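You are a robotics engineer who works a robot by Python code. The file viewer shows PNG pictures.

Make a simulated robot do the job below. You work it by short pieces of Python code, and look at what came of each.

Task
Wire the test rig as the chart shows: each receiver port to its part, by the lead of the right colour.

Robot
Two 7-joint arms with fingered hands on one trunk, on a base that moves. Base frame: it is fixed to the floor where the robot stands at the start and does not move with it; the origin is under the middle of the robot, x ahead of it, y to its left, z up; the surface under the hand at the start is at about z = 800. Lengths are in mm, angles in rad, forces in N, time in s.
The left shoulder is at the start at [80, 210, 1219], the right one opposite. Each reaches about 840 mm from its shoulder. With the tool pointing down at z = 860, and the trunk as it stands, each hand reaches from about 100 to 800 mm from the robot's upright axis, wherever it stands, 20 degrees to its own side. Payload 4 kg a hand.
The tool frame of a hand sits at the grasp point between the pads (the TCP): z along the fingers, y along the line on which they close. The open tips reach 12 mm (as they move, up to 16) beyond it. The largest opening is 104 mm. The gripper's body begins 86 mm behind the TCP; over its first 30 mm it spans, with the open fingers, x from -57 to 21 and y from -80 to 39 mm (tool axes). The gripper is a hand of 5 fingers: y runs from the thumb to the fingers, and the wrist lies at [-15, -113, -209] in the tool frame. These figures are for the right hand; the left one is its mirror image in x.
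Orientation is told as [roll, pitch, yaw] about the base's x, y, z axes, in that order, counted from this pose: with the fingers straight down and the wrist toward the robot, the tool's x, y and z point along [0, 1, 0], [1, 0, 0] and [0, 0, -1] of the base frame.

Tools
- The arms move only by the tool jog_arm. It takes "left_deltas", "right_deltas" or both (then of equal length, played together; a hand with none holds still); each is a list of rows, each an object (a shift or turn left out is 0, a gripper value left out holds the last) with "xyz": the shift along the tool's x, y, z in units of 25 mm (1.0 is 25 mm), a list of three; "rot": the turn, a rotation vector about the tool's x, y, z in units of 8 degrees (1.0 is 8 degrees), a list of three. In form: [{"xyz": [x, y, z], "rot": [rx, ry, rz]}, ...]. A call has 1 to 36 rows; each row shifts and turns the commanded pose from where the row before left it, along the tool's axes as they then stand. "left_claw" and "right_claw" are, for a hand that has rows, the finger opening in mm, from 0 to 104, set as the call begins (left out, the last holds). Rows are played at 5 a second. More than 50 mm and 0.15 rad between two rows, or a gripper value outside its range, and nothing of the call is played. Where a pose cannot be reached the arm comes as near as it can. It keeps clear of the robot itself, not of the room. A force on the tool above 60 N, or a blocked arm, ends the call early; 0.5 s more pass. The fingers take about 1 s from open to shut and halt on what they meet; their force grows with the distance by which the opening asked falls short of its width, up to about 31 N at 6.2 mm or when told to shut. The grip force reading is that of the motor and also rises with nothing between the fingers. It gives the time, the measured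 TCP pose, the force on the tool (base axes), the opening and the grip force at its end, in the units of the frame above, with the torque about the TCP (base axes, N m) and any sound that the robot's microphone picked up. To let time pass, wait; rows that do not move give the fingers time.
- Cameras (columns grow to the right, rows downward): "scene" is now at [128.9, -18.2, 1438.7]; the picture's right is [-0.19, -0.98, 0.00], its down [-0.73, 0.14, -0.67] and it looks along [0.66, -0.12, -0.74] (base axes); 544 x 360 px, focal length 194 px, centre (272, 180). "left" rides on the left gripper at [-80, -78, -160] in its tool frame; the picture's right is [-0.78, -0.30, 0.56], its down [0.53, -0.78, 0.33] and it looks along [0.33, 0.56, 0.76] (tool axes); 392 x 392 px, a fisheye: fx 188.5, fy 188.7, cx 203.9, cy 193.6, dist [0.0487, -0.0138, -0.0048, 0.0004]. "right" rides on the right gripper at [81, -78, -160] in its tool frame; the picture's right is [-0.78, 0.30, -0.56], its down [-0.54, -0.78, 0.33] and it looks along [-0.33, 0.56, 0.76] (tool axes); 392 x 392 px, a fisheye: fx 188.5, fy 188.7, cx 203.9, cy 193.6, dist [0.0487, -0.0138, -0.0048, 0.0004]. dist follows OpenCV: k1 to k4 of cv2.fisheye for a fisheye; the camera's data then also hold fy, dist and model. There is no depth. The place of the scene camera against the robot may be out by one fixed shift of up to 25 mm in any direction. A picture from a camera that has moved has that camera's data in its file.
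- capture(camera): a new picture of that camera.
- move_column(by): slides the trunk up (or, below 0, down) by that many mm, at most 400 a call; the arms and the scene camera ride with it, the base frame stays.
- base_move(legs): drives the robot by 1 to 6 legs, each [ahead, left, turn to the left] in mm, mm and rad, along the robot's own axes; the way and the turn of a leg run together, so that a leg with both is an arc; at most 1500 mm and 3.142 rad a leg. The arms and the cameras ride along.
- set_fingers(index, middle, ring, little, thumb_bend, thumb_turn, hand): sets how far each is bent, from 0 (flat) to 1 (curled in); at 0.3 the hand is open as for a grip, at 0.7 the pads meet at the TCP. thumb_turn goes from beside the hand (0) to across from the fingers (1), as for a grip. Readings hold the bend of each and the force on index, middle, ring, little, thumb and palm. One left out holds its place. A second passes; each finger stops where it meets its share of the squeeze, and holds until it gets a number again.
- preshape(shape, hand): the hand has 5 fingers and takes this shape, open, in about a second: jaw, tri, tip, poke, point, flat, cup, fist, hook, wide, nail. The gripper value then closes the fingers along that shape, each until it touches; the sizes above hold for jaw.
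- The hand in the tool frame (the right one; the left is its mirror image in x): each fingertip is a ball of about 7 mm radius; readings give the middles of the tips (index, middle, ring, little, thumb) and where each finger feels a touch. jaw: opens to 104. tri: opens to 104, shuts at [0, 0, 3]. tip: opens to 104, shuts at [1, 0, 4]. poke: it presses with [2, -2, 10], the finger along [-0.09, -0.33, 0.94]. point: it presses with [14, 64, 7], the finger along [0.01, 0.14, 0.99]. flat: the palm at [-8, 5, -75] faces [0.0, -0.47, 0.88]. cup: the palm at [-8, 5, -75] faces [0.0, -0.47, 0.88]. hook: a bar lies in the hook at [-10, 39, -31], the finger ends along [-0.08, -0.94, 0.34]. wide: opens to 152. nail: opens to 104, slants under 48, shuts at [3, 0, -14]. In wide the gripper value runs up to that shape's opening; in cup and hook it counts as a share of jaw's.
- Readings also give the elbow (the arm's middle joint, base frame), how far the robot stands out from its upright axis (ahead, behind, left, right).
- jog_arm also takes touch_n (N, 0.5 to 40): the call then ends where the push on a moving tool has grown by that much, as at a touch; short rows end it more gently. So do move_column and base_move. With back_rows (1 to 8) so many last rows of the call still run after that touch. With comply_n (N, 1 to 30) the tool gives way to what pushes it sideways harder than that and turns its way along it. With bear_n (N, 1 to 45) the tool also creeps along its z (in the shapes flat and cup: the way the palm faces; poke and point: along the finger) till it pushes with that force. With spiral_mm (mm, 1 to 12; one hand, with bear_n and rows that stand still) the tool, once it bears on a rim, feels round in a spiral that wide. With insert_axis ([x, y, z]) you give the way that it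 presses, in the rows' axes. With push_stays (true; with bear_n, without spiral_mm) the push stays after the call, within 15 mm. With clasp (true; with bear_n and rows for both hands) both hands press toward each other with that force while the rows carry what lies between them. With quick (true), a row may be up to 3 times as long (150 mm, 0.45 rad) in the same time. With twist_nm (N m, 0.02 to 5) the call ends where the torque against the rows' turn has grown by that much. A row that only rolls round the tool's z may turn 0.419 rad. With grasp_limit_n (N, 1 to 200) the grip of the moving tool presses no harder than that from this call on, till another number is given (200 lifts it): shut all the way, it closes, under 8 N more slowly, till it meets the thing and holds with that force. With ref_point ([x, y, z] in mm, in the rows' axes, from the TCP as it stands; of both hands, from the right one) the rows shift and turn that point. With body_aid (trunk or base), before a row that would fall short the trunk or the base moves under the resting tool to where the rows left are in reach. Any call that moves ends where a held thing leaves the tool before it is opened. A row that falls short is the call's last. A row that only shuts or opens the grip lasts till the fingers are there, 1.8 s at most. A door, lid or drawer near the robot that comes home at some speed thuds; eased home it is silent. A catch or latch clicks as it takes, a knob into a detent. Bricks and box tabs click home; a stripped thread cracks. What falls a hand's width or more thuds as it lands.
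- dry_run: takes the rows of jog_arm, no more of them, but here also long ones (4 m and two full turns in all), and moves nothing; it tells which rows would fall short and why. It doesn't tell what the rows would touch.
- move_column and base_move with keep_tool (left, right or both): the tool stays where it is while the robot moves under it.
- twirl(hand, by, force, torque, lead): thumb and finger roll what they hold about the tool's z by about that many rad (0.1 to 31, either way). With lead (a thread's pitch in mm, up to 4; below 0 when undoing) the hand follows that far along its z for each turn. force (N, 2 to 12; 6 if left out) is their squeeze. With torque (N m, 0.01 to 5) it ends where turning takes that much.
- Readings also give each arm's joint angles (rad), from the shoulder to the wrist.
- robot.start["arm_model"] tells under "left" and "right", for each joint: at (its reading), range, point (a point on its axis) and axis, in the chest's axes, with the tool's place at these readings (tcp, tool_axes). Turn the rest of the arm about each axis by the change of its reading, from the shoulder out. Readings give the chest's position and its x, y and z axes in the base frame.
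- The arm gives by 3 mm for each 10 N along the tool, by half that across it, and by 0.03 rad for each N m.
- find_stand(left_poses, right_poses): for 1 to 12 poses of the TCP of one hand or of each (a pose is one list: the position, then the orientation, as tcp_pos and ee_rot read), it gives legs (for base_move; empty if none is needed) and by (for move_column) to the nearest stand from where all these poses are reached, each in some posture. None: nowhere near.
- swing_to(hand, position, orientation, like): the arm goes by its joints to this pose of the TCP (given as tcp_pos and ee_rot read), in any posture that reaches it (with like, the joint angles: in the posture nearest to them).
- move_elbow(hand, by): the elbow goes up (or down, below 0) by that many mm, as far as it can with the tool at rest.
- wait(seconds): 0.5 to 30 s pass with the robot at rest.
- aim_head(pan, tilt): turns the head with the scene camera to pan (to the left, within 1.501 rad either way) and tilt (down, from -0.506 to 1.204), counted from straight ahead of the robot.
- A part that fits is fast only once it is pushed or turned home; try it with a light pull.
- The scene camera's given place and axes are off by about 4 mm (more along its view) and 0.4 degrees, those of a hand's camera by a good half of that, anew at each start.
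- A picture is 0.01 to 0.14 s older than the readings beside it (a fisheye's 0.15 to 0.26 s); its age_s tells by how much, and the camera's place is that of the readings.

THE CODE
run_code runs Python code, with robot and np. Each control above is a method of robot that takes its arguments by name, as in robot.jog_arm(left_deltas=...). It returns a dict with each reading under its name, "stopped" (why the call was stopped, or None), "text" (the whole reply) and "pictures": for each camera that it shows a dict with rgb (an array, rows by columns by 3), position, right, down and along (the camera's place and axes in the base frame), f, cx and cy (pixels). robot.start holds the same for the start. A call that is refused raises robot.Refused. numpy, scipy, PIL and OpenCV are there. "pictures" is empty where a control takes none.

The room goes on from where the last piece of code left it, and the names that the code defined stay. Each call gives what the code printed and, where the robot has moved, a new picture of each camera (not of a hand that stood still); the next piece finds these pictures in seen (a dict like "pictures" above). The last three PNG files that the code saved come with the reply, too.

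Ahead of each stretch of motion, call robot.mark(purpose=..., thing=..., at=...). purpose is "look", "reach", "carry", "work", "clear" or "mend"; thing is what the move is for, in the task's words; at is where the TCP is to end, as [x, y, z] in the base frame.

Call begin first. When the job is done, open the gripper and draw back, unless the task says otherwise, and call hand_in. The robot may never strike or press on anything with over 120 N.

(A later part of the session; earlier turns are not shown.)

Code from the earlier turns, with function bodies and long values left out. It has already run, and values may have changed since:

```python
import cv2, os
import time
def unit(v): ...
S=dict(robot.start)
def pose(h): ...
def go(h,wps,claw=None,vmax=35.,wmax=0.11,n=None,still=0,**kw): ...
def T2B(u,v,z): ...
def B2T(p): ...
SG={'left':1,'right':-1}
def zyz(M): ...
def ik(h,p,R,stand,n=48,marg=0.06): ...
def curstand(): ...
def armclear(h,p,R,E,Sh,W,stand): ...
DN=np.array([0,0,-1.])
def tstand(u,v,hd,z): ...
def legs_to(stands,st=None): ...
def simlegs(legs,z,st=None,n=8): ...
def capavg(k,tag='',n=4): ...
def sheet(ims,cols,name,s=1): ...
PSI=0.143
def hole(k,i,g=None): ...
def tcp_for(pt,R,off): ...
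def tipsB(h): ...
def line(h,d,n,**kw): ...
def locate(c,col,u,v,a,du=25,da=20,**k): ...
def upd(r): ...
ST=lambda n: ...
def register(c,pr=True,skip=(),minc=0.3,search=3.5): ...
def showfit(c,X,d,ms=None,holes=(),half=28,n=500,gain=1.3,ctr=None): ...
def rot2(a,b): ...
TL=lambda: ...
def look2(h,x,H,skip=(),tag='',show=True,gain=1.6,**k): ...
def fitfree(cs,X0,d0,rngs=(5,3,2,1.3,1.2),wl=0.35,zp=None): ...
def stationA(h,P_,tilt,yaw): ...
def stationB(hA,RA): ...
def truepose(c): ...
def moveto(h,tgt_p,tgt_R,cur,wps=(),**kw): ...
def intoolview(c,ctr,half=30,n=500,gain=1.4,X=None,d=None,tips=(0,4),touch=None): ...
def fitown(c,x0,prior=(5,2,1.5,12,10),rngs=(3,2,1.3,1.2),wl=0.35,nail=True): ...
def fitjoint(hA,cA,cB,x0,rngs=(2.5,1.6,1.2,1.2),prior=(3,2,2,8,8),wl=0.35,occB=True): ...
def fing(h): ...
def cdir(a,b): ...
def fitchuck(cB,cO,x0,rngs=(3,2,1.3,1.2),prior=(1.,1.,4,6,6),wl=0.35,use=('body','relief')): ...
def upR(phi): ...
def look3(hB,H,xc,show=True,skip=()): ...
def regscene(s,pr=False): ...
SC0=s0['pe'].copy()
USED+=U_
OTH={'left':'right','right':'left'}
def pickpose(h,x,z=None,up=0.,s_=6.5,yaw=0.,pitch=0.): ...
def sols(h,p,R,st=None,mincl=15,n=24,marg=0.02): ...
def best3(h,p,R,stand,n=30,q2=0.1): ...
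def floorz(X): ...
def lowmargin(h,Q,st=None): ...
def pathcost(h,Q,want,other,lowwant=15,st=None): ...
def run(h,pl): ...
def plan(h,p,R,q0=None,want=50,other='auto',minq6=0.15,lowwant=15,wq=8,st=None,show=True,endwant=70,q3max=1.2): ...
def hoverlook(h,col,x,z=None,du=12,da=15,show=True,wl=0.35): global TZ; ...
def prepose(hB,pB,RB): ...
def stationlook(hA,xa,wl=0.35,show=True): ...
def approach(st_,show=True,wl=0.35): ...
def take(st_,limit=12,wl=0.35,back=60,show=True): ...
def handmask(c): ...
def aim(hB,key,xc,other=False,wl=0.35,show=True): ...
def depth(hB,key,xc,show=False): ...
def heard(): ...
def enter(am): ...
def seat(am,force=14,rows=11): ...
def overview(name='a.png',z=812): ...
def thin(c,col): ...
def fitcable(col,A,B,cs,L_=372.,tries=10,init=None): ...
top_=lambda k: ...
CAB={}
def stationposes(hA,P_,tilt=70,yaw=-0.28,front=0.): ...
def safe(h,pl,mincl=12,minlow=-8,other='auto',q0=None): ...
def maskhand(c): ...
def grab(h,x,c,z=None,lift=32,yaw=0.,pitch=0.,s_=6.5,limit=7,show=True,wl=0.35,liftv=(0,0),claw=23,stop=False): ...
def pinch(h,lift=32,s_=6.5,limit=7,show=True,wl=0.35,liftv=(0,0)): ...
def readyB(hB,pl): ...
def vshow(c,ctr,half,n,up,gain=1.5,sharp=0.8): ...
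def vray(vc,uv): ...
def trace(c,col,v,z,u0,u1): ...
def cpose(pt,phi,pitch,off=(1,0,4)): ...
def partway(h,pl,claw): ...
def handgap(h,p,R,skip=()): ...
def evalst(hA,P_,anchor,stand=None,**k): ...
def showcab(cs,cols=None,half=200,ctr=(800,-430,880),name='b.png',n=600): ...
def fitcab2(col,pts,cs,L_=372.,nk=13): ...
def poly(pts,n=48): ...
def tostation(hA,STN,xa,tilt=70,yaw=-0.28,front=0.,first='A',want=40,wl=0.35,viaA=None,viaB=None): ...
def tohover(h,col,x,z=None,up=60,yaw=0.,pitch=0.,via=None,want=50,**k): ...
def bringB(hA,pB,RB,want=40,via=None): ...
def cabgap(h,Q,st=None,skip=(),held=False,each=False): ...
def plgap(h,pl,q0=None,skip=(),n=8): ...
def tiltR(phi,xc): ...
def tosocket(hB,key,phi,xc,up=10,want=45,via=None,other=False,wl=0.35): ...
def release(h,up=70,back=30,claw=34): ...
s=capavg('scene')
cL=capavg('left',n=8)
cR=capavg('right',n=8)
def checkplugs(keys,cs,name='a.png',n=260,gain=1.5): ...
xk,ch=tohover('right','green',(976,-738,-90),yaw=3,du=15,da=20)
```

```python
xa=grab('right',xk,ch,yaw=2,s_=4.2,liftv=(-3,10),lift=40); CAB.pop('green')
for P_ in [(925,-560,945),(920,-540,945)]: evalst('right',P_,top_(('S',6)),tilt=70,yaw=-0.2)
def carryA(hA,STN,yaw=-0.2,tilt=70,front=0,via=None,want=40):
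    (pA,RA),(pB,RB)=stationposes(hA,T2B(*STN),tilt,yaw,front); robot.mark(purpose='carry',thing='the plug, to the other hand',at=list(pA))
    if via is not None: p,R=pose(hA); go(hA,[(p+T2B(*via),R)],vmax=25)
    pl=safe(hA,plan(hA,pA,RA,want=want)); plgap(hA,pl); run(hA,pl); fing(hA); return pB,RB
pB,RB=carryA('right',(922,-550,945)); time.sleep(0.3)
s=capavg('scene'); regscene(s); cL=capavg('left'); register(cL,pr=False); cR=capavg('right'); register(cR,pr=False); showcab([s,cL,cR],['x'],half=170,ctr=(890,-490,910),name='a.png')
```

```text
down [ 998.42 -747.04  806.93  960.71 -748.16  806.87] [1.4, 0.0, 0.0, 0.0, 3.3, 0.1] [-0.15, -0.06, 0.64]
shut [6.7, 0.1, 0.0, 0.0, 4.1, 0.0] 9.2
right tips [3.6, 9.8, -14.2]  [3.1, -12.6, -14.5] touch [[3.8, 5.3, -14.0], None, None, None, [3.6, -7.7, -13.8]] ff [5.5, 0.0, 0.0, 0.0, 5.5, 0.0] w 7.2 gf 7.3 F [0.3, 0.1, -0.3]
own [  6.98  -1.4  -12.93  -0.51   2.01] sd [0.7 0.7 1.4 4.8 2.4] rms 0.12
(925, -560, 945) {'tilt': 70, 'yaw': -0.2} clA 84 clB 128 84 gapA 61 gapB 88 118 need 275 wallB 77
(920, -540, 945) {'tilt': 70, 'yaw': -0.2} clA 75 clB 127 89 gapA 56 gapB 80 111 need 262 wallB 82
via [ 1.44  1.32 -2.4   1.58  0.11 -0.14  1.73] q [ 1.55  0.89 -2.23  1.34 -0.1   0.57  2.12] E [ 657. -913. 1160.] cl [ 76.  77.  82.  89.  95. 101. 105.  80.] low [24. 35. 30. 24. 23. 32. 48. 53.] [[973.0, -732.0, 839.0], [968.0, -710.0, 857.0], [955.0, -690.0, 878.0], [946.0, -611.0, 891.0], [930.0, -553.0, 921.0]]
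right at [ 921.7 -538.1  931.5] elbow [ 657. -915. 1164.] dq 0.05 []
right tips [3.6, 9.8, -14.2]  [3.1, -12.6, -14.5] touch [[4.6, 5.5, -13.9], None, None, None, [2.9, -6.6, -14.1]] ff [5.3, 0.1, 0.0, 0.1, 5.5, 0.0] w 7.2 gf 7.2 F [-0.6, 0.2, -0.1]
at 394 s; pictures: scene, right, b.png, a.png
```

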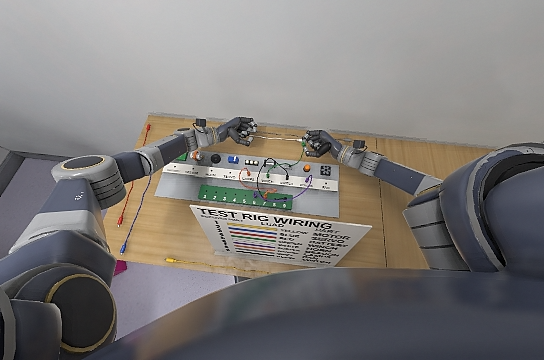

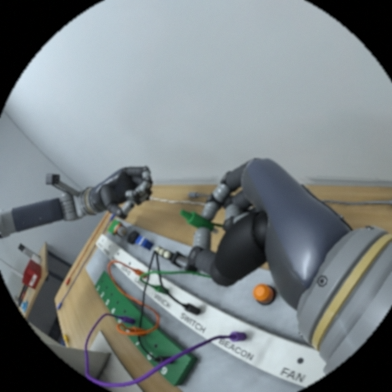

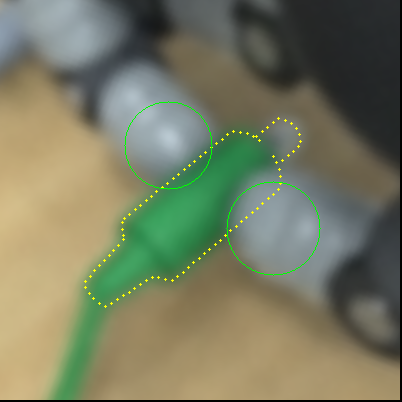

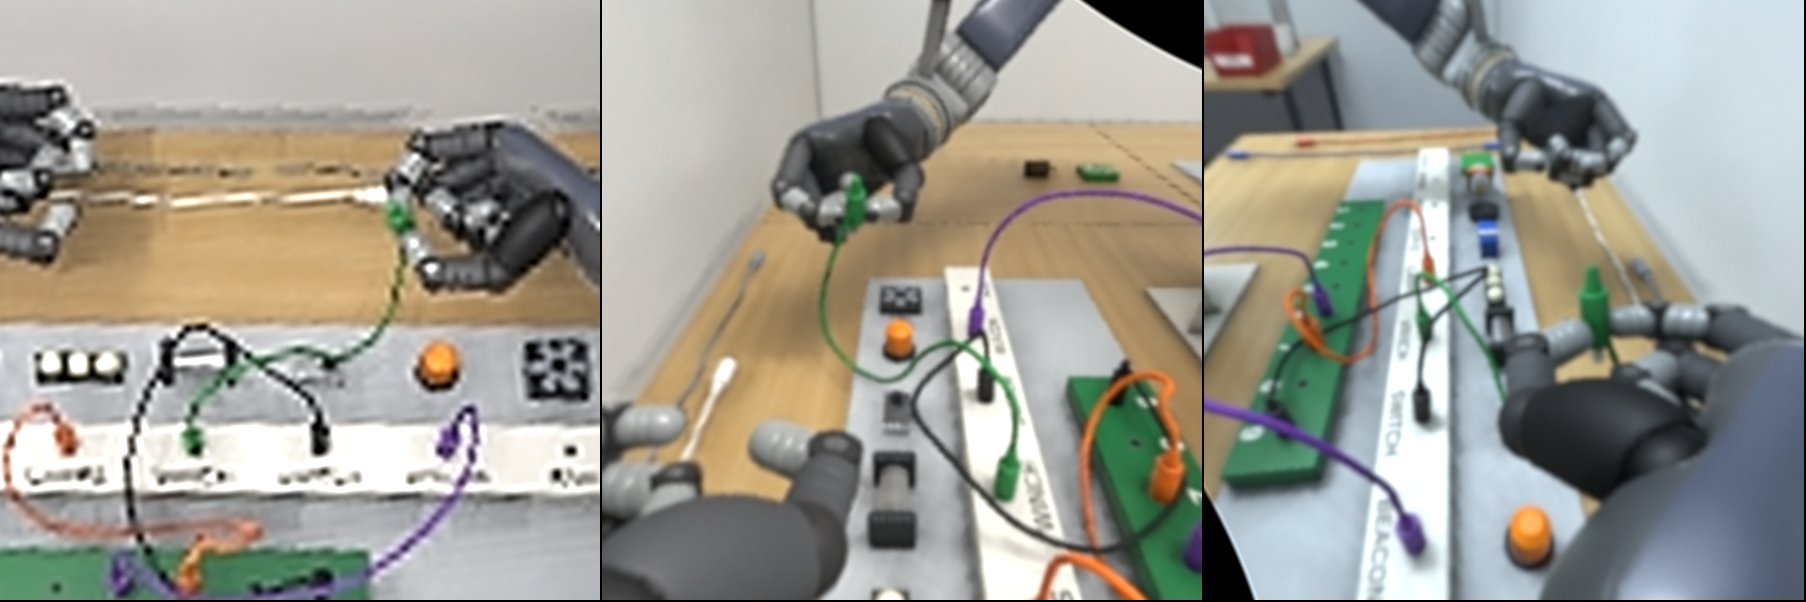

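```python
bringB('right',pB,RB); st_=stationlook('right',xa)
```

```text
direct q [-0.08  1.28 -1.95  0.74 -0.28  0.74  1.49] E [ 726. -195. 1261.] cl [66. 84. 84. 77. 69. 52. 42. 32.] low [ 52.  67.  70.  74.  79.  93. 120. 149.] [[946.0, -395.0, 932.0], [950.0, -426.0, 936.0], [955.0, -457.0, 942.0], [961.0, -488.0, 953.0]]
left at [ 967.2 -524.   966.6] elbow [ 724. -190. 1259.] dq 0.04 []
own [  6.61  -1.22 -12.3   -1.48   1.58] sd [0.6 0.6 1.1 5.2 2.7] rms 0.16
joint [  7.79  -2.41 -14.67   4.06   4.49] sd [0.2 0.1 0.2 1.2 0.8] rms 0.29
holes 1 1 in B [-49.24   7.69  27.42] [ 0.08 -0.07  0.99]
at 398 s; pictures: scene, left, a.png
```

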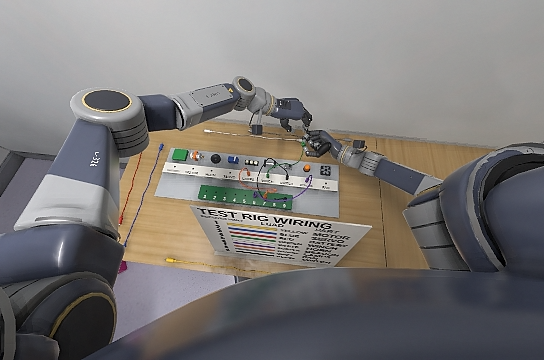

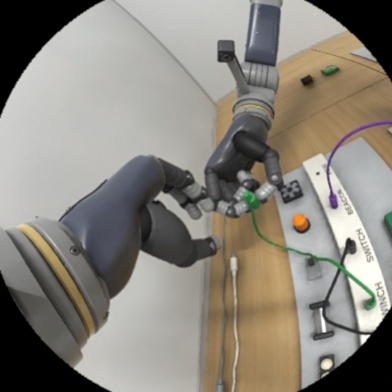

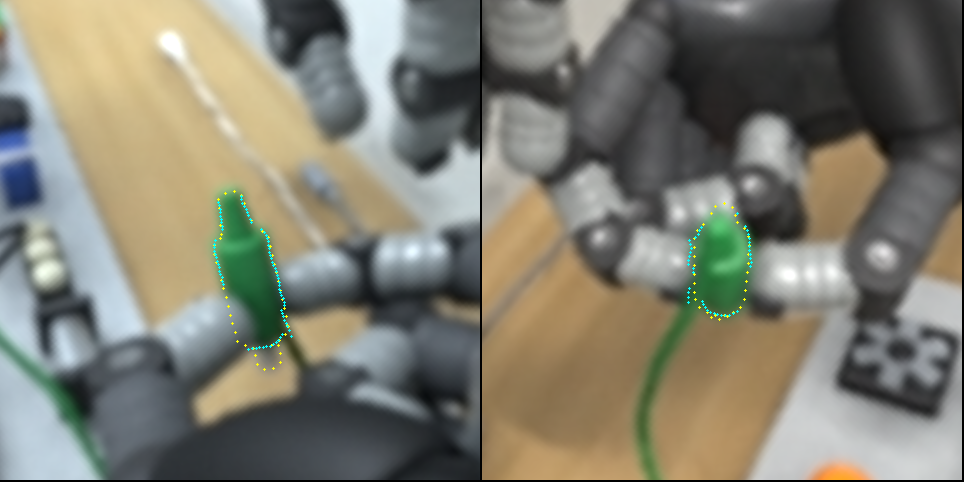

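```python
def approach(st_,show=True,wl=0.35,gb=7.):
    hA=st_['hA']; hB=OTH[hA]; X,d,cur=st_['X'],st_['d'],st_['cur']; m=SG[hB]; st_['gb']=gb
    RB2=rot2(cur[1][:,2],d)@cur[1]; pB=tcp_for(X-gb*d,RB2,np.array([0.1*m,1.8,3.5]))
    robot.mark(purpose='reach',thing='the plug in the other hand',at=list(pB))
    r=moveto(hB,pB,RB2,cur,wps=[(pB+m*12*RB2[:,0]-11*d,RB2),(pB-6*d,RB2)],vmax=12,still=1); assert not r['stopped'],r['stopped']
    time.sleep(0.3); cA=capavg(hA); cB=capavg(hB); register(cA,pr=False); register(cB,pr=False)
    xa,X,d,ms=fitjoint(hA,cA,cB,st_['xa'],prior=(1,1,1,5,5),wl=wl); cur=truepose(cB); inB=cur[1].T@(X-cur[0]); dB=cur[1].T@d
    print('in B',inB,dB,'ffA',S[hA+'_finger forces'],'ffB',S[hB+'_finger forces'],'elbow',B2T(S[hB+'_elbow']).round())
    if show: sheet([showfit(c_,X,d,ms,n=400,half=35,ctr=X-5*d) for c_ in(cA,cB)],2,'a.png')
    st_.update(inB=inB,dB=dB); return st_
def take(st_,limit=12,wl=0.35,back=60,show=True,gain=0.5):
    hA=st_['hA']; hB=OTH[hA]; gb=st_.get('gb',7.); err=st_['inB']-gb*np.array([0,0,1.])-[0,1.8,3.5]; print('err',err)
    assert np.abs(err).max()<4.5 and st_['dB'][2]>0.97
    row=[{'xyz':[float(k) for k in np.clip(err,-3,3)*gain/25]}]
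    r=upd(robot.jog_arm(**{hB+'_deltas':row+ST(4),hB+'_claw':0},grasp_limit_n=limit)); fing(hB)
    ff=S[hB+'_finger forces']; assert min(ff[0],ff[1],ff[4])>2,'not three fingers'
    p,R=pose(hA); robot.mark(purpose='clear',thing='the plug',at=list(p-back*R[:,2]))
    upd(robot.jog_arm(**{hA+'_deltas':ST(2),hA+'_claw':24}))
    p,R=pose(hA); m=SG[hA]; go(hA,[(p+R@[10*m,0,-25],R),(p+R@[14*m,-8,-back],R)],vmax=20); fing(hB)
    time.sleep(0.3); cB=capavg(hB); cA=capavg(hA); register(cA,pr=False); register(cB,pr=False)
    xc,X,d,ms=fitchuck(cB,cA,[0,2.2,3.3+gb,0,0],wl=wl,prior=(1,1,3,4,4))
    if show: sheet([showfit(c_,X,d,ms,n=400,half=30,gain=1.6,ctr=X+2*d) for c_ in(cA,cB)],2,'b.png')
    return xc
st_['d']=unit(st_['d']+st_['cur'][1][:,2]*0.7); st_=approach(st_,gb=8.)
```

```text
joint [  6.05  -2.39 -13.55   0.18   8.01] sd [0.3 0.2 0.2 1.2 1. ] rms 0.34
in B [ 1.41  0.45 10.49] [0.1  0.03 0.99] ffA [5.3, 0.0, 0.0, 0.0, 5.3, 0.0] ffB [0.0, 0.1, 0.1, 0.0, 0.0, 0.1] elbow [ 721. -171. 1269.]
at 400 s; pictures: scene, left, a.png
```

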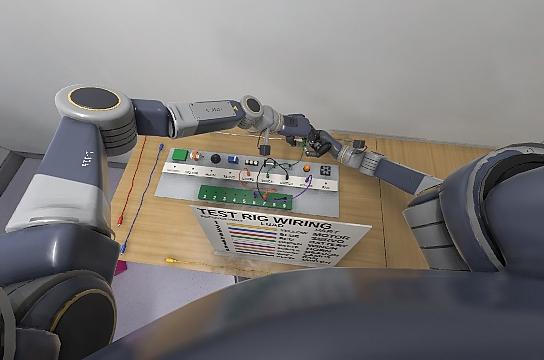

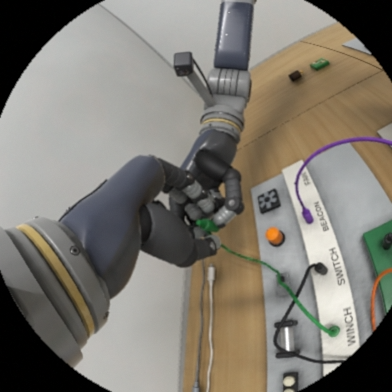

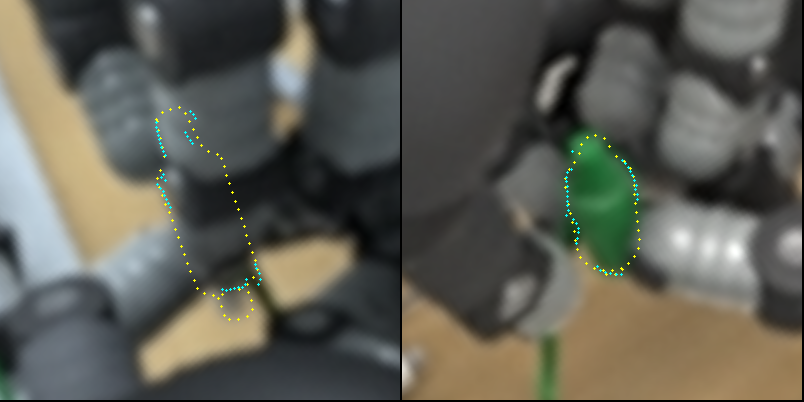

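```python
st_['inB']=np.array([0.7,1.2,11.1]); xc=take(st_)
```

```text
err [ 0.7 -0.6 -0.4]
left tips [-10.0, 8.6, 3.7] [8.7, 6.0, 2.6] [-0.3, -10.5, 2.6] touch [[-8.3, 5.4, 6.1], [4.9, 2.4, 4.5], None, None, [-0.6, -3.2, 2.6]] ff [5.3, 3.3, 0.0, 0.0, 6.4, 0.0] w 3.1 gf 8.6 F [0.46, -0.34, 0.68]
left tips [-10.0, 8.6, 3.7] [9.0, 5.2, 1.7] [-0.4, -9.1, 2.6] touch [[-5.7, 6.8, 4.8], [3.7, 4.1, 2.3], None, None, [-1.3, -3.7, 2.6]] ff [5.4, 2.8, 0.0, 0.0, 6.8, 0.0] w 2.8 gf 8.6 F [-0.3, -0.2, -0.5]
no holes
chuck [-1.65  1.17 11.32  3.08  0.36] sd [0.2 0.2 0.3 1.6 1.6] rms 0.39 tip in tool [-0.58  1.29 31.29]
at 405 s; pictures: scene, right, left, b.png
```

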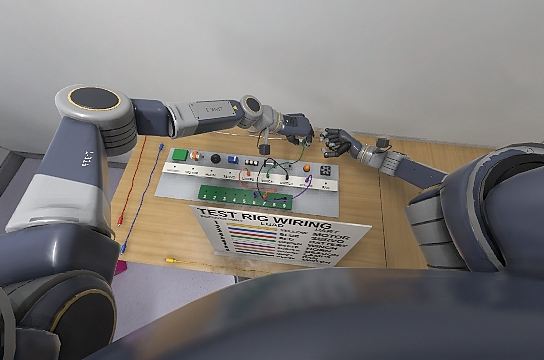

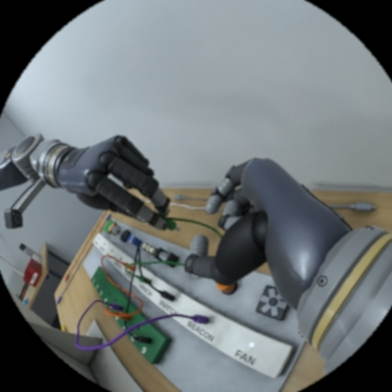

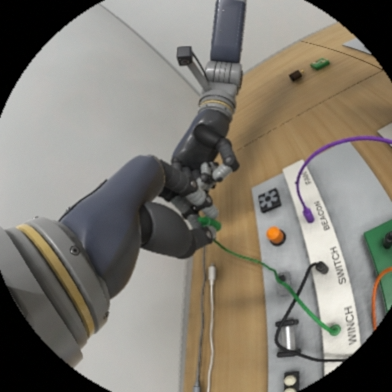

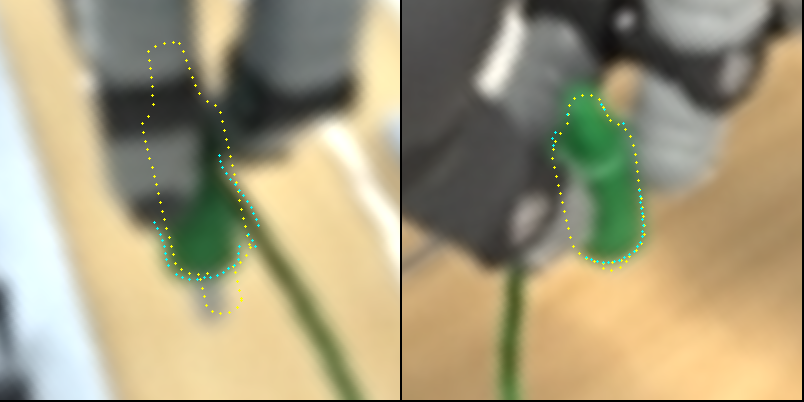

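```python
xc=np.array([-2.0,1.3,11.3,1.0,0.3]); am=tosocket('left',('P',4),-105,xc,want=40,via=[(775,-318,945,-98)],other=True)
```

```text
direct q [ 0.47  1.6  -2.33  1.51 -0.54  0.69  1.38] E [ 647.  -59. 1362.] cl [ 48.  74. 101. 129. 116. 100.  84.  76.] low [82. 82. 81. 80. 78. 76. 76. 76.] [[906.0, -512.0, 957.0], [884.0, -464.0, 954.0], [855.0, -415.0, 950.0], [819.0, -365.0, 947.0]]
direct q [ 0.42  1.39 -2.41  1.35 -0.59  0.71  1.22] E [ 657.  -70. 1301.] cl [76. 76. 77. 79. 81. 82. 84. 85.] low [76. 65. 53. 42. 31. 19.  8. -3.] [[774.0, -317.0, 934.0], [770.0, -315.0, 918.0], [765.0, -314.0, 901.0], [759.0, -313.0, 883.0]]
   gap orange [165 150 128 106  86  68  41  27  39  34  31  28  26  26  27  25  21]
left at [ 749.4 -313.2  866.7] elbow [ 652.  -66. 1296.] dq 0.04 []
left tips [-10.1, 9.0, 4.8] [9.5, 3.7, 3.5] [-0.4, -9.1, 2.6] touch [[-6.5, 6.4, 5.4], [3.8, 3.0, 5.0], None, None, [-1.4, -4.5, 2.9]] ff [6.9, 5.1, 0.1, 0.0, 7.6, 0.0] w 0.3 gf 8.2 F [-0.6, 0.2, 0.0]
left holes ['S3', 'S4', 'P1', 'P2', 'P3'] err [0.21 0.18 0.03 0.09 0.18] shift [-0.9  0.5 -1.5] [-3.  -1.5 -1.8]
no holes
chuck [-2.53 -0.37 10.68  4.64 -0.43] sd [0.4 0.4 0.7 1.4 1.8] rms 0.37 tip in tool [-0.91 -0.52 30.61]
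tip-hole: kept [-0.61 -0.1  10.85] refit [ 0.61  1.56 11.53] axis [ 0.07 -0.01 -1.  ] hole seen off [0.26 0.14 0.  ] 0.79
at 407 s; pictures: scene, left, a.png
```

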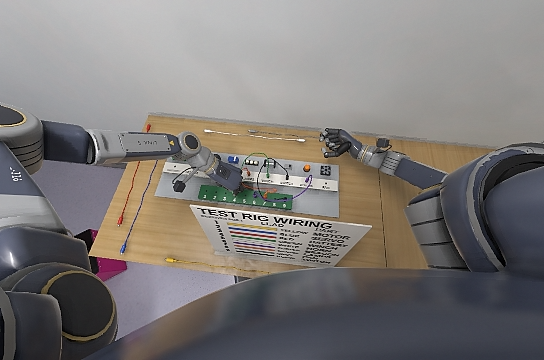

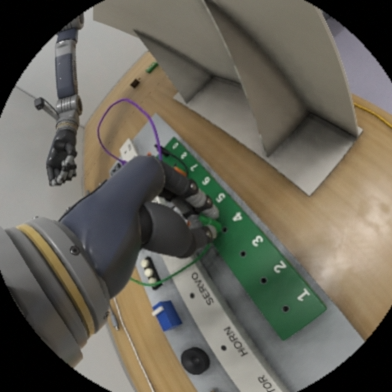

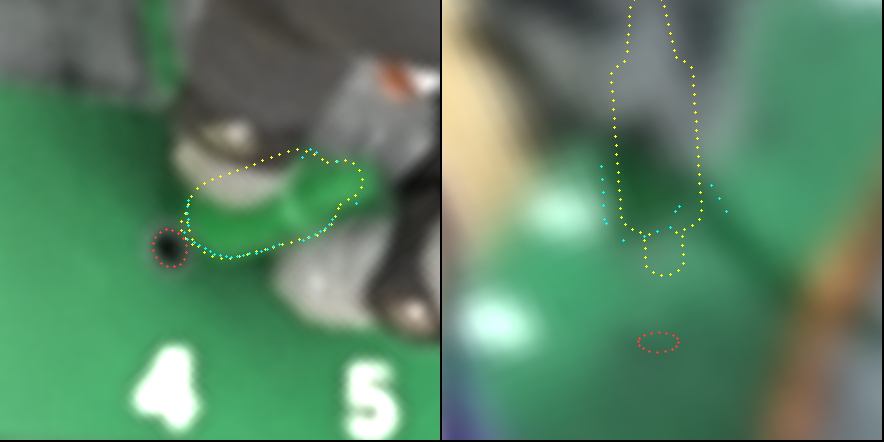

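```python
cB=am['c']; x_,X,d,ms=fitchuck(cB,None,[-2,1.5,10.5,2,0],prior=(0.8,0.8,2,5,5),rngs=(3,2,1.3,1.2)); H=hole('P',4); e=X+d*TL()-H; print(B2T(e),B2T(d))
sheet([showfit(cB,X,d,ms,[H],n=440,half=32,gain=1.6,ctr=X+12*d)],1,'a.png')
am['err']=(e+T2B(-0.6,-0.1,10.85))/2-T2B(0.2,0.1,0); am['xc']=(x_+xc)/2; t=enter(am); fing('left')
```

```text
chuck [-1.84  0.67 11.69  3.22 -5.  ] sd [0.6 0.7 1.4 1.5 2.2] rms 0.16 tip in tool [-0.72 -1.07 31.58]
[ 0.93  2.05 10.55] [ 0.06  0.08 -1.  ]
tip-hole [-0.69  0.75 -2.73] holes 5 F [0.7, 0.0, 1.9] ff [8.3, 3.3, 0.0, 0.1, 8.7, 0.1] [] | stopped in row 6 (left hand): the force on the tool changed by as much as was asked; the commanded pose now lies on the row's line, as far along as the tool got
left tips [-11.1, 9.4, 5.0] [9.3, 2.7, 2.8] [1.5, -7.9, 3.0] touch [[-7.4, 7.3, 4.7], [4.1, 3.2, 2.1], None, None, [-1.3, -3.4, 2.6]] ff [8.3, 3.3, 0.0, 0.1, 8.7, 0.1] w 0.1 gf 12.2 F [0.7, 0.0, 1.9]
at 410 s; pictures: scene, left, a.png
```

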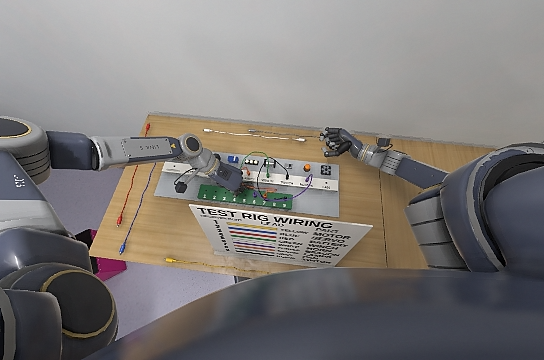

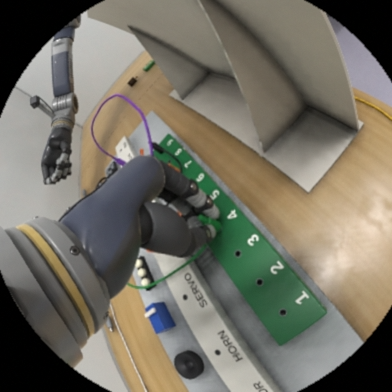

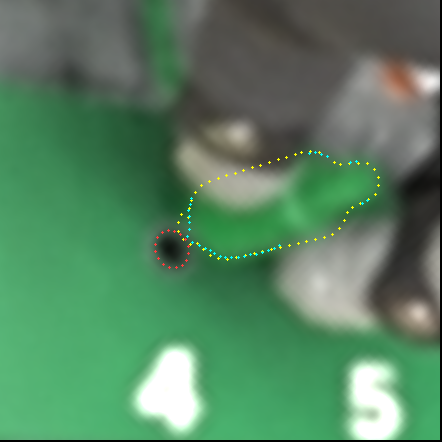

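```python
def tiltlook(h,key,x0,wl=0.35):
    H=hole(*key); cB=capavg(h,'tilt',n=5); register(cB,skip=[key],pr=False)
    x_,X,d,ms=fitchuck(cB,None,x0,prior=(1,1.2,2,6,6),rngs=(3,2,1.3,1.2),wl=wl); e=X+d*TL()-H; print('tip',B2T(e),'axis',B2T(d))
    sheet([showfit(cB,X,d,ms,[H],n=440,half=32,gain=1.6,ctr=X+6*d)],1,'a.png'); return x_,e,d
x_,e,d=tiltlook('left',('P',4),am['xc'])
if np.hypot(*d[:2])<0.16 and e[2]<-1: ok,t=seat(am); fing('left')
```

```text
chuck [-1.72  1.49 11.2   4.77  0.9 ] sd [0.6 0.7 1.4 1.6 2.1] rms 0.25 tip in tool [-0.06  1.8  31.13]
tip [-0.02 -1.13 -2.42] axis [ 0.06 -0.03 -1.  ]
tip-hole [ 0.28  0.68 -8.87] holes 5 F [-0.64, 0.7, 10.03] ff [12.6, 8.1, 0.0, 0.0, 12.6, 0.0] ['heard: snap'] | None
left tips [-10.4, 9.2, 5.1] [9.3, 2.6, 2.7] [1.5, -7.9, 3.0] touch [[-6.7, 7.7, 5.7], [4.1, 3.5, 3.1], None, None, [-1.4, -3.2, 2.7]] ff [12.6, 8.1, 0.0, 0.0, 12.6, 0.0] w 0.1 gf 12.1 F [-0.64, 0.7, 10.03]
at 412 s; pictures: scene, left, a.png
```

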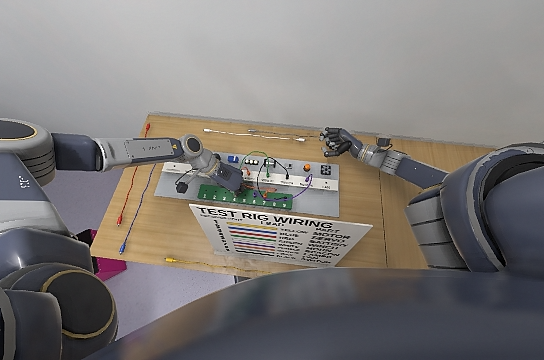

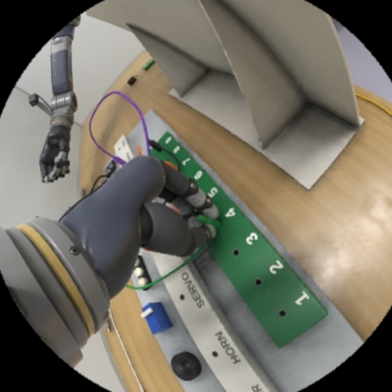

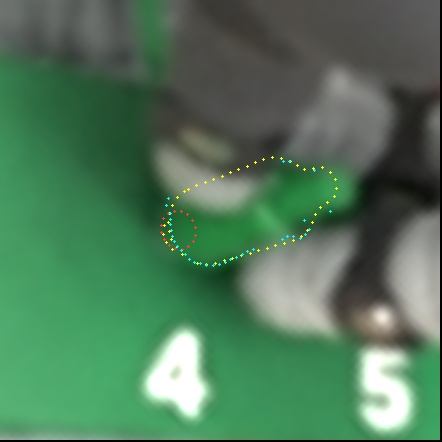

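```python
USED.append(('P',4))
def release(h,up=80,back=10,claw=28,side=(0,0)):
    p,R=pose(h); robot.mark(purpose='clear',thing='the seated plug',at=list(p+R@[SG[h]*back,0,0]+T2B(*side,up)))
    upd(robot.jog_arm(**{h+'_deltas':[{'xyz':[0,0,-0.1]},{'xyz':[0,0,-0.06]}],h+'_claw':claw}))
    p,R=pose(h); go(h,[(p+[0,0,30],R)],vmax=16); p1=pose(h)[0]
    r=go(h,[(p+R@[SG[h]*back,0,0]+T2B(*side,up),R)],vmax=20); print('F',S[h+'_ft_force'],S[h+'_finger forces'])
def look3(half=190,ctr=(830,-400,880),name='b.png',cols=['x']):
    global s,cL,cR
    time.sleep(0.3); s=capavg('scene'); regscene(s); cL=capavg('left'); register(cL,pr=False); cR=capavg('right'); register(cR,pr=False); showcab([s,cL,cR],cols,half=half,ctr=ctr,name=name)
release('left',up=85,back=5,side=(0,15)); look3()
```

```text
F [0.4, -0.6, 0.3] [0.0, 0.0, 0.1, 0.0, 0.0, 0.1]
no holes
at 416 s; pictures: scene, left, b.png
```

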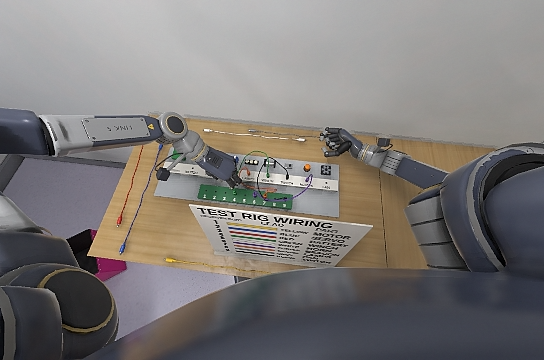

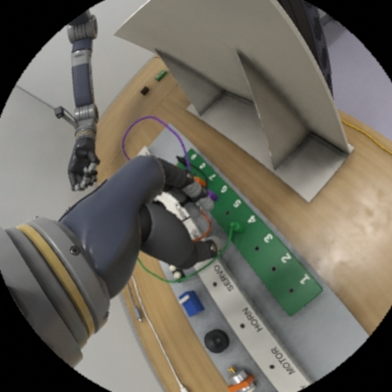

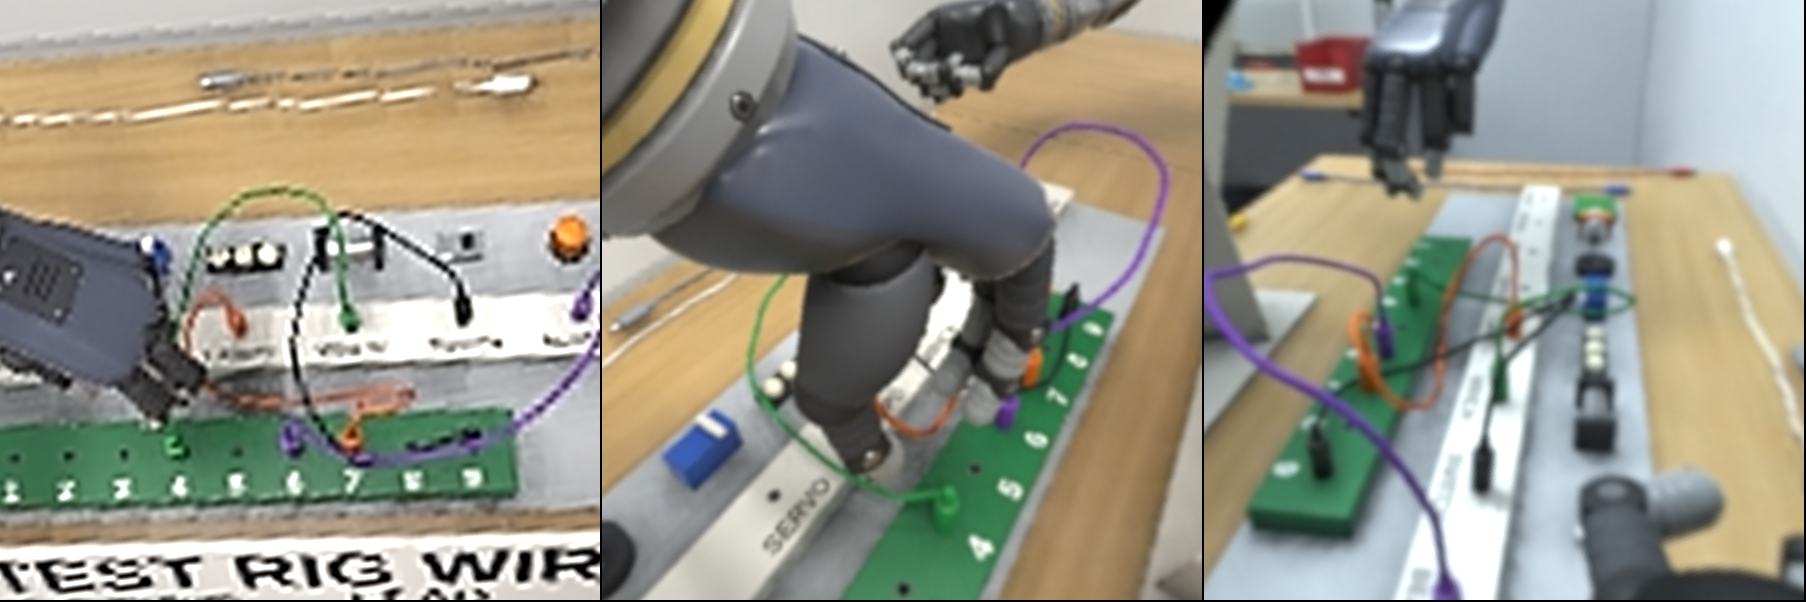

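```python
CAB['green']=poly([('P',4),(790,-311,846),(840,-312,845),(895,-328,848),(922,-365,858),(905,-405,872),(865,-424,888),(840,-428,882),('S',6)])
showcab([s,cL,cR],['green'],half=190,ctr=(830,-400,880))
xw,_=locate(s,'white',1029,-131,90,du=10,da=10); xw2,_=locate(s,'white',1029,-551,-90,du=10,da=10)
print(B2T(S['chest position']),curstand())
for dz in(0,-30,-50):
    st0=list(curstand()); st0[3]+=dz; print('dz',dz)
    for yaw in(0,10): print(' yaw',yaw); sols('left',*pickpose('left',(1029,-131,90),yaw=yaw),st=st0)
    evalst('left',(945,-260,935),T2B(1029,-530,807),stand=st0,tilt=70,yaw=-0.2)
    for phi in(100,115,130): R=upR(phi); print('  S3',phi,'%.0f'%best3('right',tcp_for(hole('S',3),R,np.array([0,2,30.])),R,st0))
```

```text
white search [1028. -129.   95.] 0.79 fit [1029.59 -129.91   90.82] 0.24
white search [1029.5 -550.5  -85. ] 0.76 fit [1029.91 -550.09  -85.91] 0.31
[ 448.35 -510.3  1335.4 ] (511.5, -440.7, 0.478, 1335.4)
dz 0
 yaw 0
   none
 yaw 10
   none
(945, -260, 935) {'tilt': 70, 'yaw': -0.2} clA -999 clB 110 64 gapA 90 gapB 97 115 need 422 wallB 57
  S3 100 122
  S3 115 115
  S3 130 100
dz -30
 yaw 0
    [ 0.15  1.15 -2.44  0.33  2.74 -0.31 -0.6 ] cl 80 E [ 691. -142. 1197.]
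    [ 0.19  1.12 -2.2   0.33  2.37 -0.33 -0.48] cl 80 E [ 680. -134. 1185.]
    [ 0.21  1.08 -1.95  0.33  2.04 -0.37 -0.41] cl 80 E [ 669. -130. 1171.]
    [ 0.22  1.04 -1.7   0.33  1.75 -0.41 -0.37] cl 80 E [ 660. -130. 1156.]
    [ 0.22  1.   -1.44  0.33  1.49 -0.45 -0.37] cl 70 E [ 652. -136. 1140.]
    [ 0.21  0.95 -1.17  0.33  1.25 -0.49 -0.38] cl 59 E [ 646. -145. 1126.]
    [ 0.18  0.92 -0.9   0.33  1.02 -0.53 -0.42] cl 47 E [ 642. -157. 1113.]
    [ 0.14  0.89 -0.61  0.33  0.81 -0.57 -0.47] cl 32 E [ 642. -173. 1103.]
    [ 0.09  0.87 -0.32  0.33  0.6  -0.59 -0.53] cl 16 E [ 644. -190. 1097.]
 yaw 10
    [ 0.15  1.17 -2.42  0.42  2.12 -0.24  0.14] cl 80 E [ 693. -140. 1203.]
    [ 0.19  1.13 -2.18  0.42  1.79 -0.29  0.22] cl 80 E [ 680. -131. 1189.]
    [ 0.22  1.09 -1.94  0.42  1.52 -0.34  0.24] cl 80 E [ 667. -126. 1172.]
    [ 0.24  1.03 -1.69  0.42  1.29 -0.4   0.21] cl 80 E [ 656. -128. 1154.]
    [ 0.24  0.98 -1.44  0.42  1.08 -0.45  0.16] cl 70 E [ 646. -134. 1135.]
    [ 0.22  0.92 -1.17  0.42  0.88 -0.49  0.09] cl 57 E [ 639. -145. 1118.]
    [ 0.18  0.88 -0.89  0.42  0.7  -0.53  0.01] cl 42 E [ 635. -161. 1104.]
    [ 0.13  0.84 -0.6   0.42  0.51 -0.56 -0.07] cl 24 E [ 634. -179. 1093.]
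(945, -260, 935) {'tilt': 70, 'yaw': -0.2} clA 56 clB 110 64 gapA 90 gapB 97 115 need 422 wallB 57
  S3 100 127
  S3 115 122
  S3 130 112
dz -50
 yaw 0
    [ 0.2   1.23 -2.45  0.46  2.62 -0.28 -0.47] cl 80 E [ 691. -128. 1200.]
    [ 0.24  1.19 -2.21  0.46  2.22 -0.32 -0.32] cl 80 E [ 678. -117. 1184.]
    [ 0.27  1.13 -1.97  0.46  1.89 -0.37 -0.23] cl 80 E [ 665. -112. 1166.]
    [ 0.29  1.08 -1.72  0.46  1.61 -0.43 -0.21] cl 80 E [ 653. -113. 1146.]
    [ 0.29  1.02 -1.47  0.46  1.36 -0.49 -0.22] cl 73 E [ 644. -119. 1126.]
    [ 0.28  0.96 -1.2   0.46  1.14 -0.55 -0.26] cl 60 E [ 637. -131. 1107.]
    [ 0.24  0.91 -0.93  0.46  0.93 -0.6  -0.31] cl 46 E [ 633. -147. 1091.]
    [ 0.19  0.86 -0.64  0.46  0.73 -0.64 -0.38] cl 30 E [ 633. -166. 1079.]
 yaw 10
    [ 0.19  1.25 -2.43  0.54  1.96 -0.24  0.31] cl 80 E [ 693. -128. 1204.]
    [ 0.24  1.2  -2.2   0.54  1.65 -0.31  0.37] cl 80 E [ 678. -117. 1186.]
    [ 0.28  1.14 -1.96  0.54  1.41 -0.38  0.37] cl 80 E [ 664. -111. 1166.]
    [ 0.3   1.07 -1.71  0.54  1.2  -0.44  0.32] cl 80 E [ 651. -112. 1143.]
    [ 0.3   1.   -1.46  0.54  1.01 -0.51  0.25] cl 71 E [ 640. -120. 1121.]
    [ 0.28  0.93 -1.2   0.54  0.82 -0.56  0.17] cl 58 E [ 632. -133. 1101.]
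    [ 0.24  0.87 -0.92  0.54  0.65 -0.61  0.08] cl 42 E [ 627. -151. 1083.]
    [ 0.17  0.82 -0.62  0.54  0.48 -0.64 -0.02] cl 25 E [ 627. -173. 1070.]
(945, -260, 935) {'tilt': 70, 'yaw': -0.2} clA 56 clB 110 64 gapA 90 gapB 97 115 need 422 wallB 57
  S3 100 119
  S3 115 111
  S3 130 107
at 416 s; pictures: b.png
```

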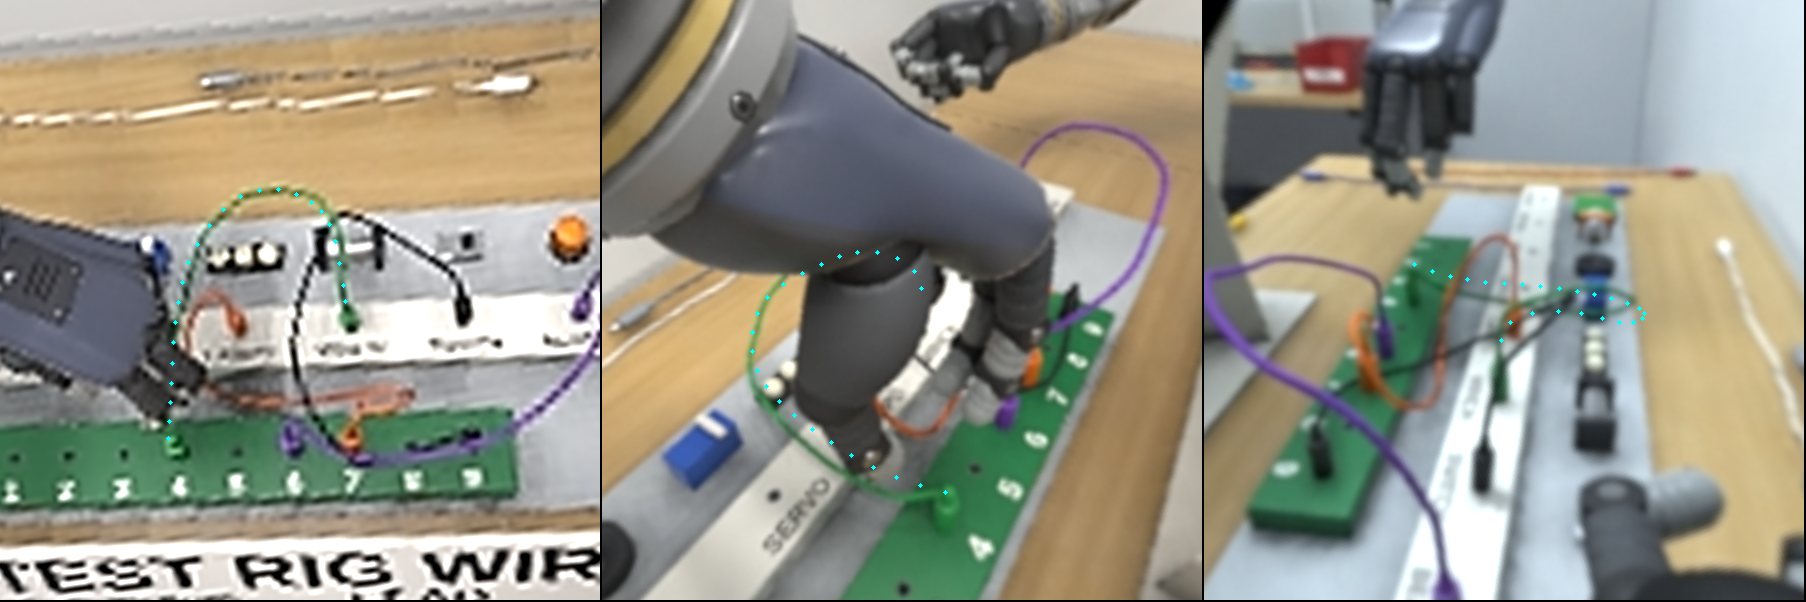

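```python
def pq(h,p,R,stand,n=24):
    q,E,Sh,W=ik(h,p,R,stand,n,0.08)
    if not len(q): return (-999,0)
    ok=(q[:,2]>-2.45)&(q[:,2]<1.0)&(q[:,1]>0.1)
    if not ok.any(): return (-998,0)
    cl=armclear(h,p,R,E[ok],Sh,W,stand); return cl.max(),q[ok][cl.argmax(),3]
def sockp(k,phi): R=upR(phi); return tcp_for(hole(*k),R,np.array([0,2,30.])),R
def stp(hA,P_,yaw=-0.2):
    (pA,RA),(pB,RB)=stationposes(hA,T2B(*P_),70,yaw,0); return [(hA,pA,RA),(OTH[hA],*prepose(OTH[hA],pB,RB))]
need=[('left',*pickpose('left',(1029,-131,90)))]+stp('left',(945,-250,935))+[('right',*sockp(('S',3),120)),('right',*pickpose('right',(995,-490,-65)))]+stp('right',(925,-400,950))+[('left',*sockp(('P',5),-135)),
 ('right',*pickpose('right',(1054,-750,-90),yaw=12))]+stp('right',(945,-600,940))+[('left',*sockp(('S',9),-100)),('left',*pickpose('left',(1015,-385,65)))]+stp('left',(930,-480,950))+[('right',*sockp(('P',8),135))]
for cand in [(443,-509,0.335,1295),(443,-509,0.15,1335),(443,-509,0.15,1310),(460,-490,0.15,1335),(465,-470,0.2,1335),(465,-490,0.1,1325),(465,-450,0.1,1330)]:
    st0=tstand(*cand); r_=[pq(h_,p_,R_,st0) for h_,p_,R_ in need]; print(cand,' '.join('%d/%.1f'%k for k in r_))
```

```text
(443, -509, 0.335, 1295) 79/0.4 55/0.4 64/1.2 119/0.7 79/1.3 70/1.5 84/0.8 118/1.3 85/1.2 80/1.4 64/0.6 94/0.7 79/0.6 70/1.0 79/1.5 124/1.7
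(443, -509, 0.15, 1335) 79/0.5 55/0.4 64/0.8 -999/0.0 79/1.0 70/1.2 84/1.0 126/1.4 85/0.9 80/1.1 64/0.8 110/0.8 79/0.7 70/1.0 79/1.3 140/1.4
(443, -509, 0.15, 1310) 79/0.6 55/0.6 64/0.9 -999/0.0 79/1.1 70/1.3 84/1.0 126/1.4 85/1.0 80/1.2 64/0.9 115/0.9 79/0.8 70/1.1 79/1.4 139/1.5
(460, -490, 0.15, 1335) 79/0.7 55/0.6 64/1.0 89/0.4 79/1.1 70/1.3 84/1.1 134/1.4 85/0.9 80/1.2 64/0.9 106/0.9 79/0.8 70/1.1 79/1.4 140/1.5
(465, -470, 0.2, 1335) 79/0.7 55/0.7 64/1.1 108/0.6 79/1.2 70/1.4 84/1.1 140/1.4 85/1.0 80/1.2 64/0.8 94/0.7 79/0.8 70/1.1 79/1.4 140/1.6
(465, -490, 0.1, 1325) 79/0.8 55/0.7 64/1.0 85/0.3 79/1.1 70/1.3 84/1.2 140/1.5 85/1.0 80/1.2 64/1.0 114/1.0 79/0.9 70/1.2 79/1.4 140/1.5
(465, -450, 0.1, 1330) 79/0.9 55/0.8 64/1.1 102/0.6 79/1.2 70/1.3 84/1.2 140/1.5 85/0.9 80/1.1 64/0.9 101/0.8 79/0.9 70/1.2 79/1.4 140/1.6
at 416 s; pictures: none, as the robot has not moved
```

```python
tg=tstand(463,-462,0.17,S['chest position'][2]); legs=legs_to([tg]); cl,_=simlegs(legs,tg[3]); print(legs,cl.round())
assert cl.min()>30
robot.mark(purpose='reach',thing='a plug of the white lead',at=list(pickpose('left',(1029,-131,90))[0]))
r=upd(robot.base_move(legs=legs)); print(r['stopped'],B2T(S['chest position']),curstand()[2]-PSI,B2T(pose('left')[0]),B2T(pose('right')[0]))
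pl=plan('left',*pickpose('left',(1029.5,-130,90),up=60,yaw=3)); plgap('left',pl)
```

```text
[[30.708198592145642, 40.7718188958354, -0.16499999999999998]] [[53. 53. 53. 53. 53. 53. 53. 53.]
 [53. 53. 53. 53. 53. 53. 53. 53.]]
None [ 469.93 -462.9  1335.3 ] 0.17600000000000002 [ 806.86 -309.95  928.3 ] [ 925.35 -630.81  938.6 ]
via [ 0.8   1.49 -2.45  1.47  0.04  0.47  1.2 ] q [ 0.51  1.36 -2.43  0.98  1.   -0.21  1.15] E [ 727.  -48. 1287.] cl [136. 130. 129. 132. 143.  81.  42.  17.] low [61. 58. 52. 44. 30. 37. 44. 30.] [[807.0, -310.0, 930.0], [830.0, -293.0, 925.0], [855.0, -250.0, 912.0], [964.0, -200.0, 887.0], [1024.0, -138.0, 863.0]]
   gap orange [ 31  28  26  24  25  31  40  53  69 103 139 163 160 162 168 177 189]
at 417 s; pictures: scene, right, left
```

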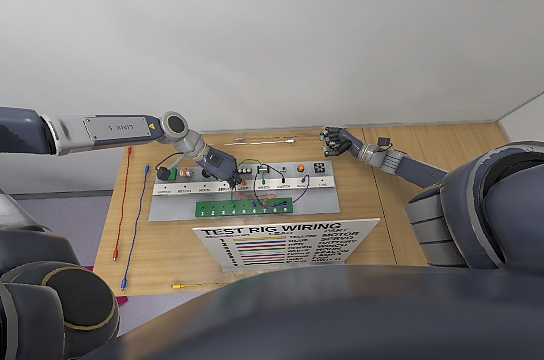

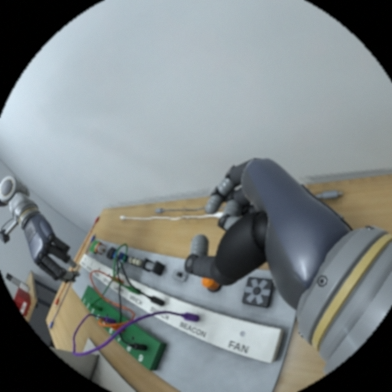

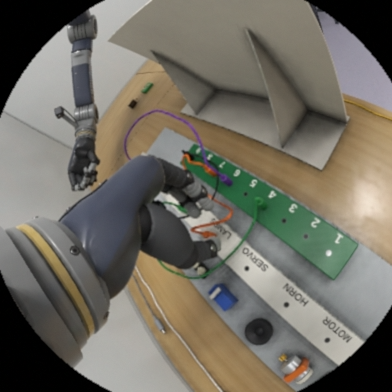

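```python
cL=capavg('left'); register(cL); s=capavg('scene'); regscene(s,True); print(SC0)
upd(robot.preshape(shape='nail',hand='left')); partway('left',pl,23); run('left',safe('left',pl))
xk,ch=hoverlook('left','white',(1029.5,-130,90),wl=1.0); print(register(dict(ch)))
```

```text
left holes ['S2', 'S3', 'S4', 'P3', 'P5'] err [0.08 0.05 0.08 0.11 0.01] shift [-0.9 -1.1 -0.5] [ 1.  -0.1  0.8]
scene [-10.49  -8.    -3.09] [-1.16 -3.67 -0.3 ] [0.15 0.09 0.15 0.12 0.09 0.06 0.15 0.15 0.15 1.05]
[-10.23  -8.99  -2.26  -0.    -0.     0.  ]
left at [1030.3 -120.5  852.8] elbow [ 715.  -31. 1273.] dq 0.12 []
white search [1028. -127.   90.] 0.81 fit [1027.47 -127.48   89.34] 0.22
no holes
0
at 423 s; pictures: scene, left, a.png
```

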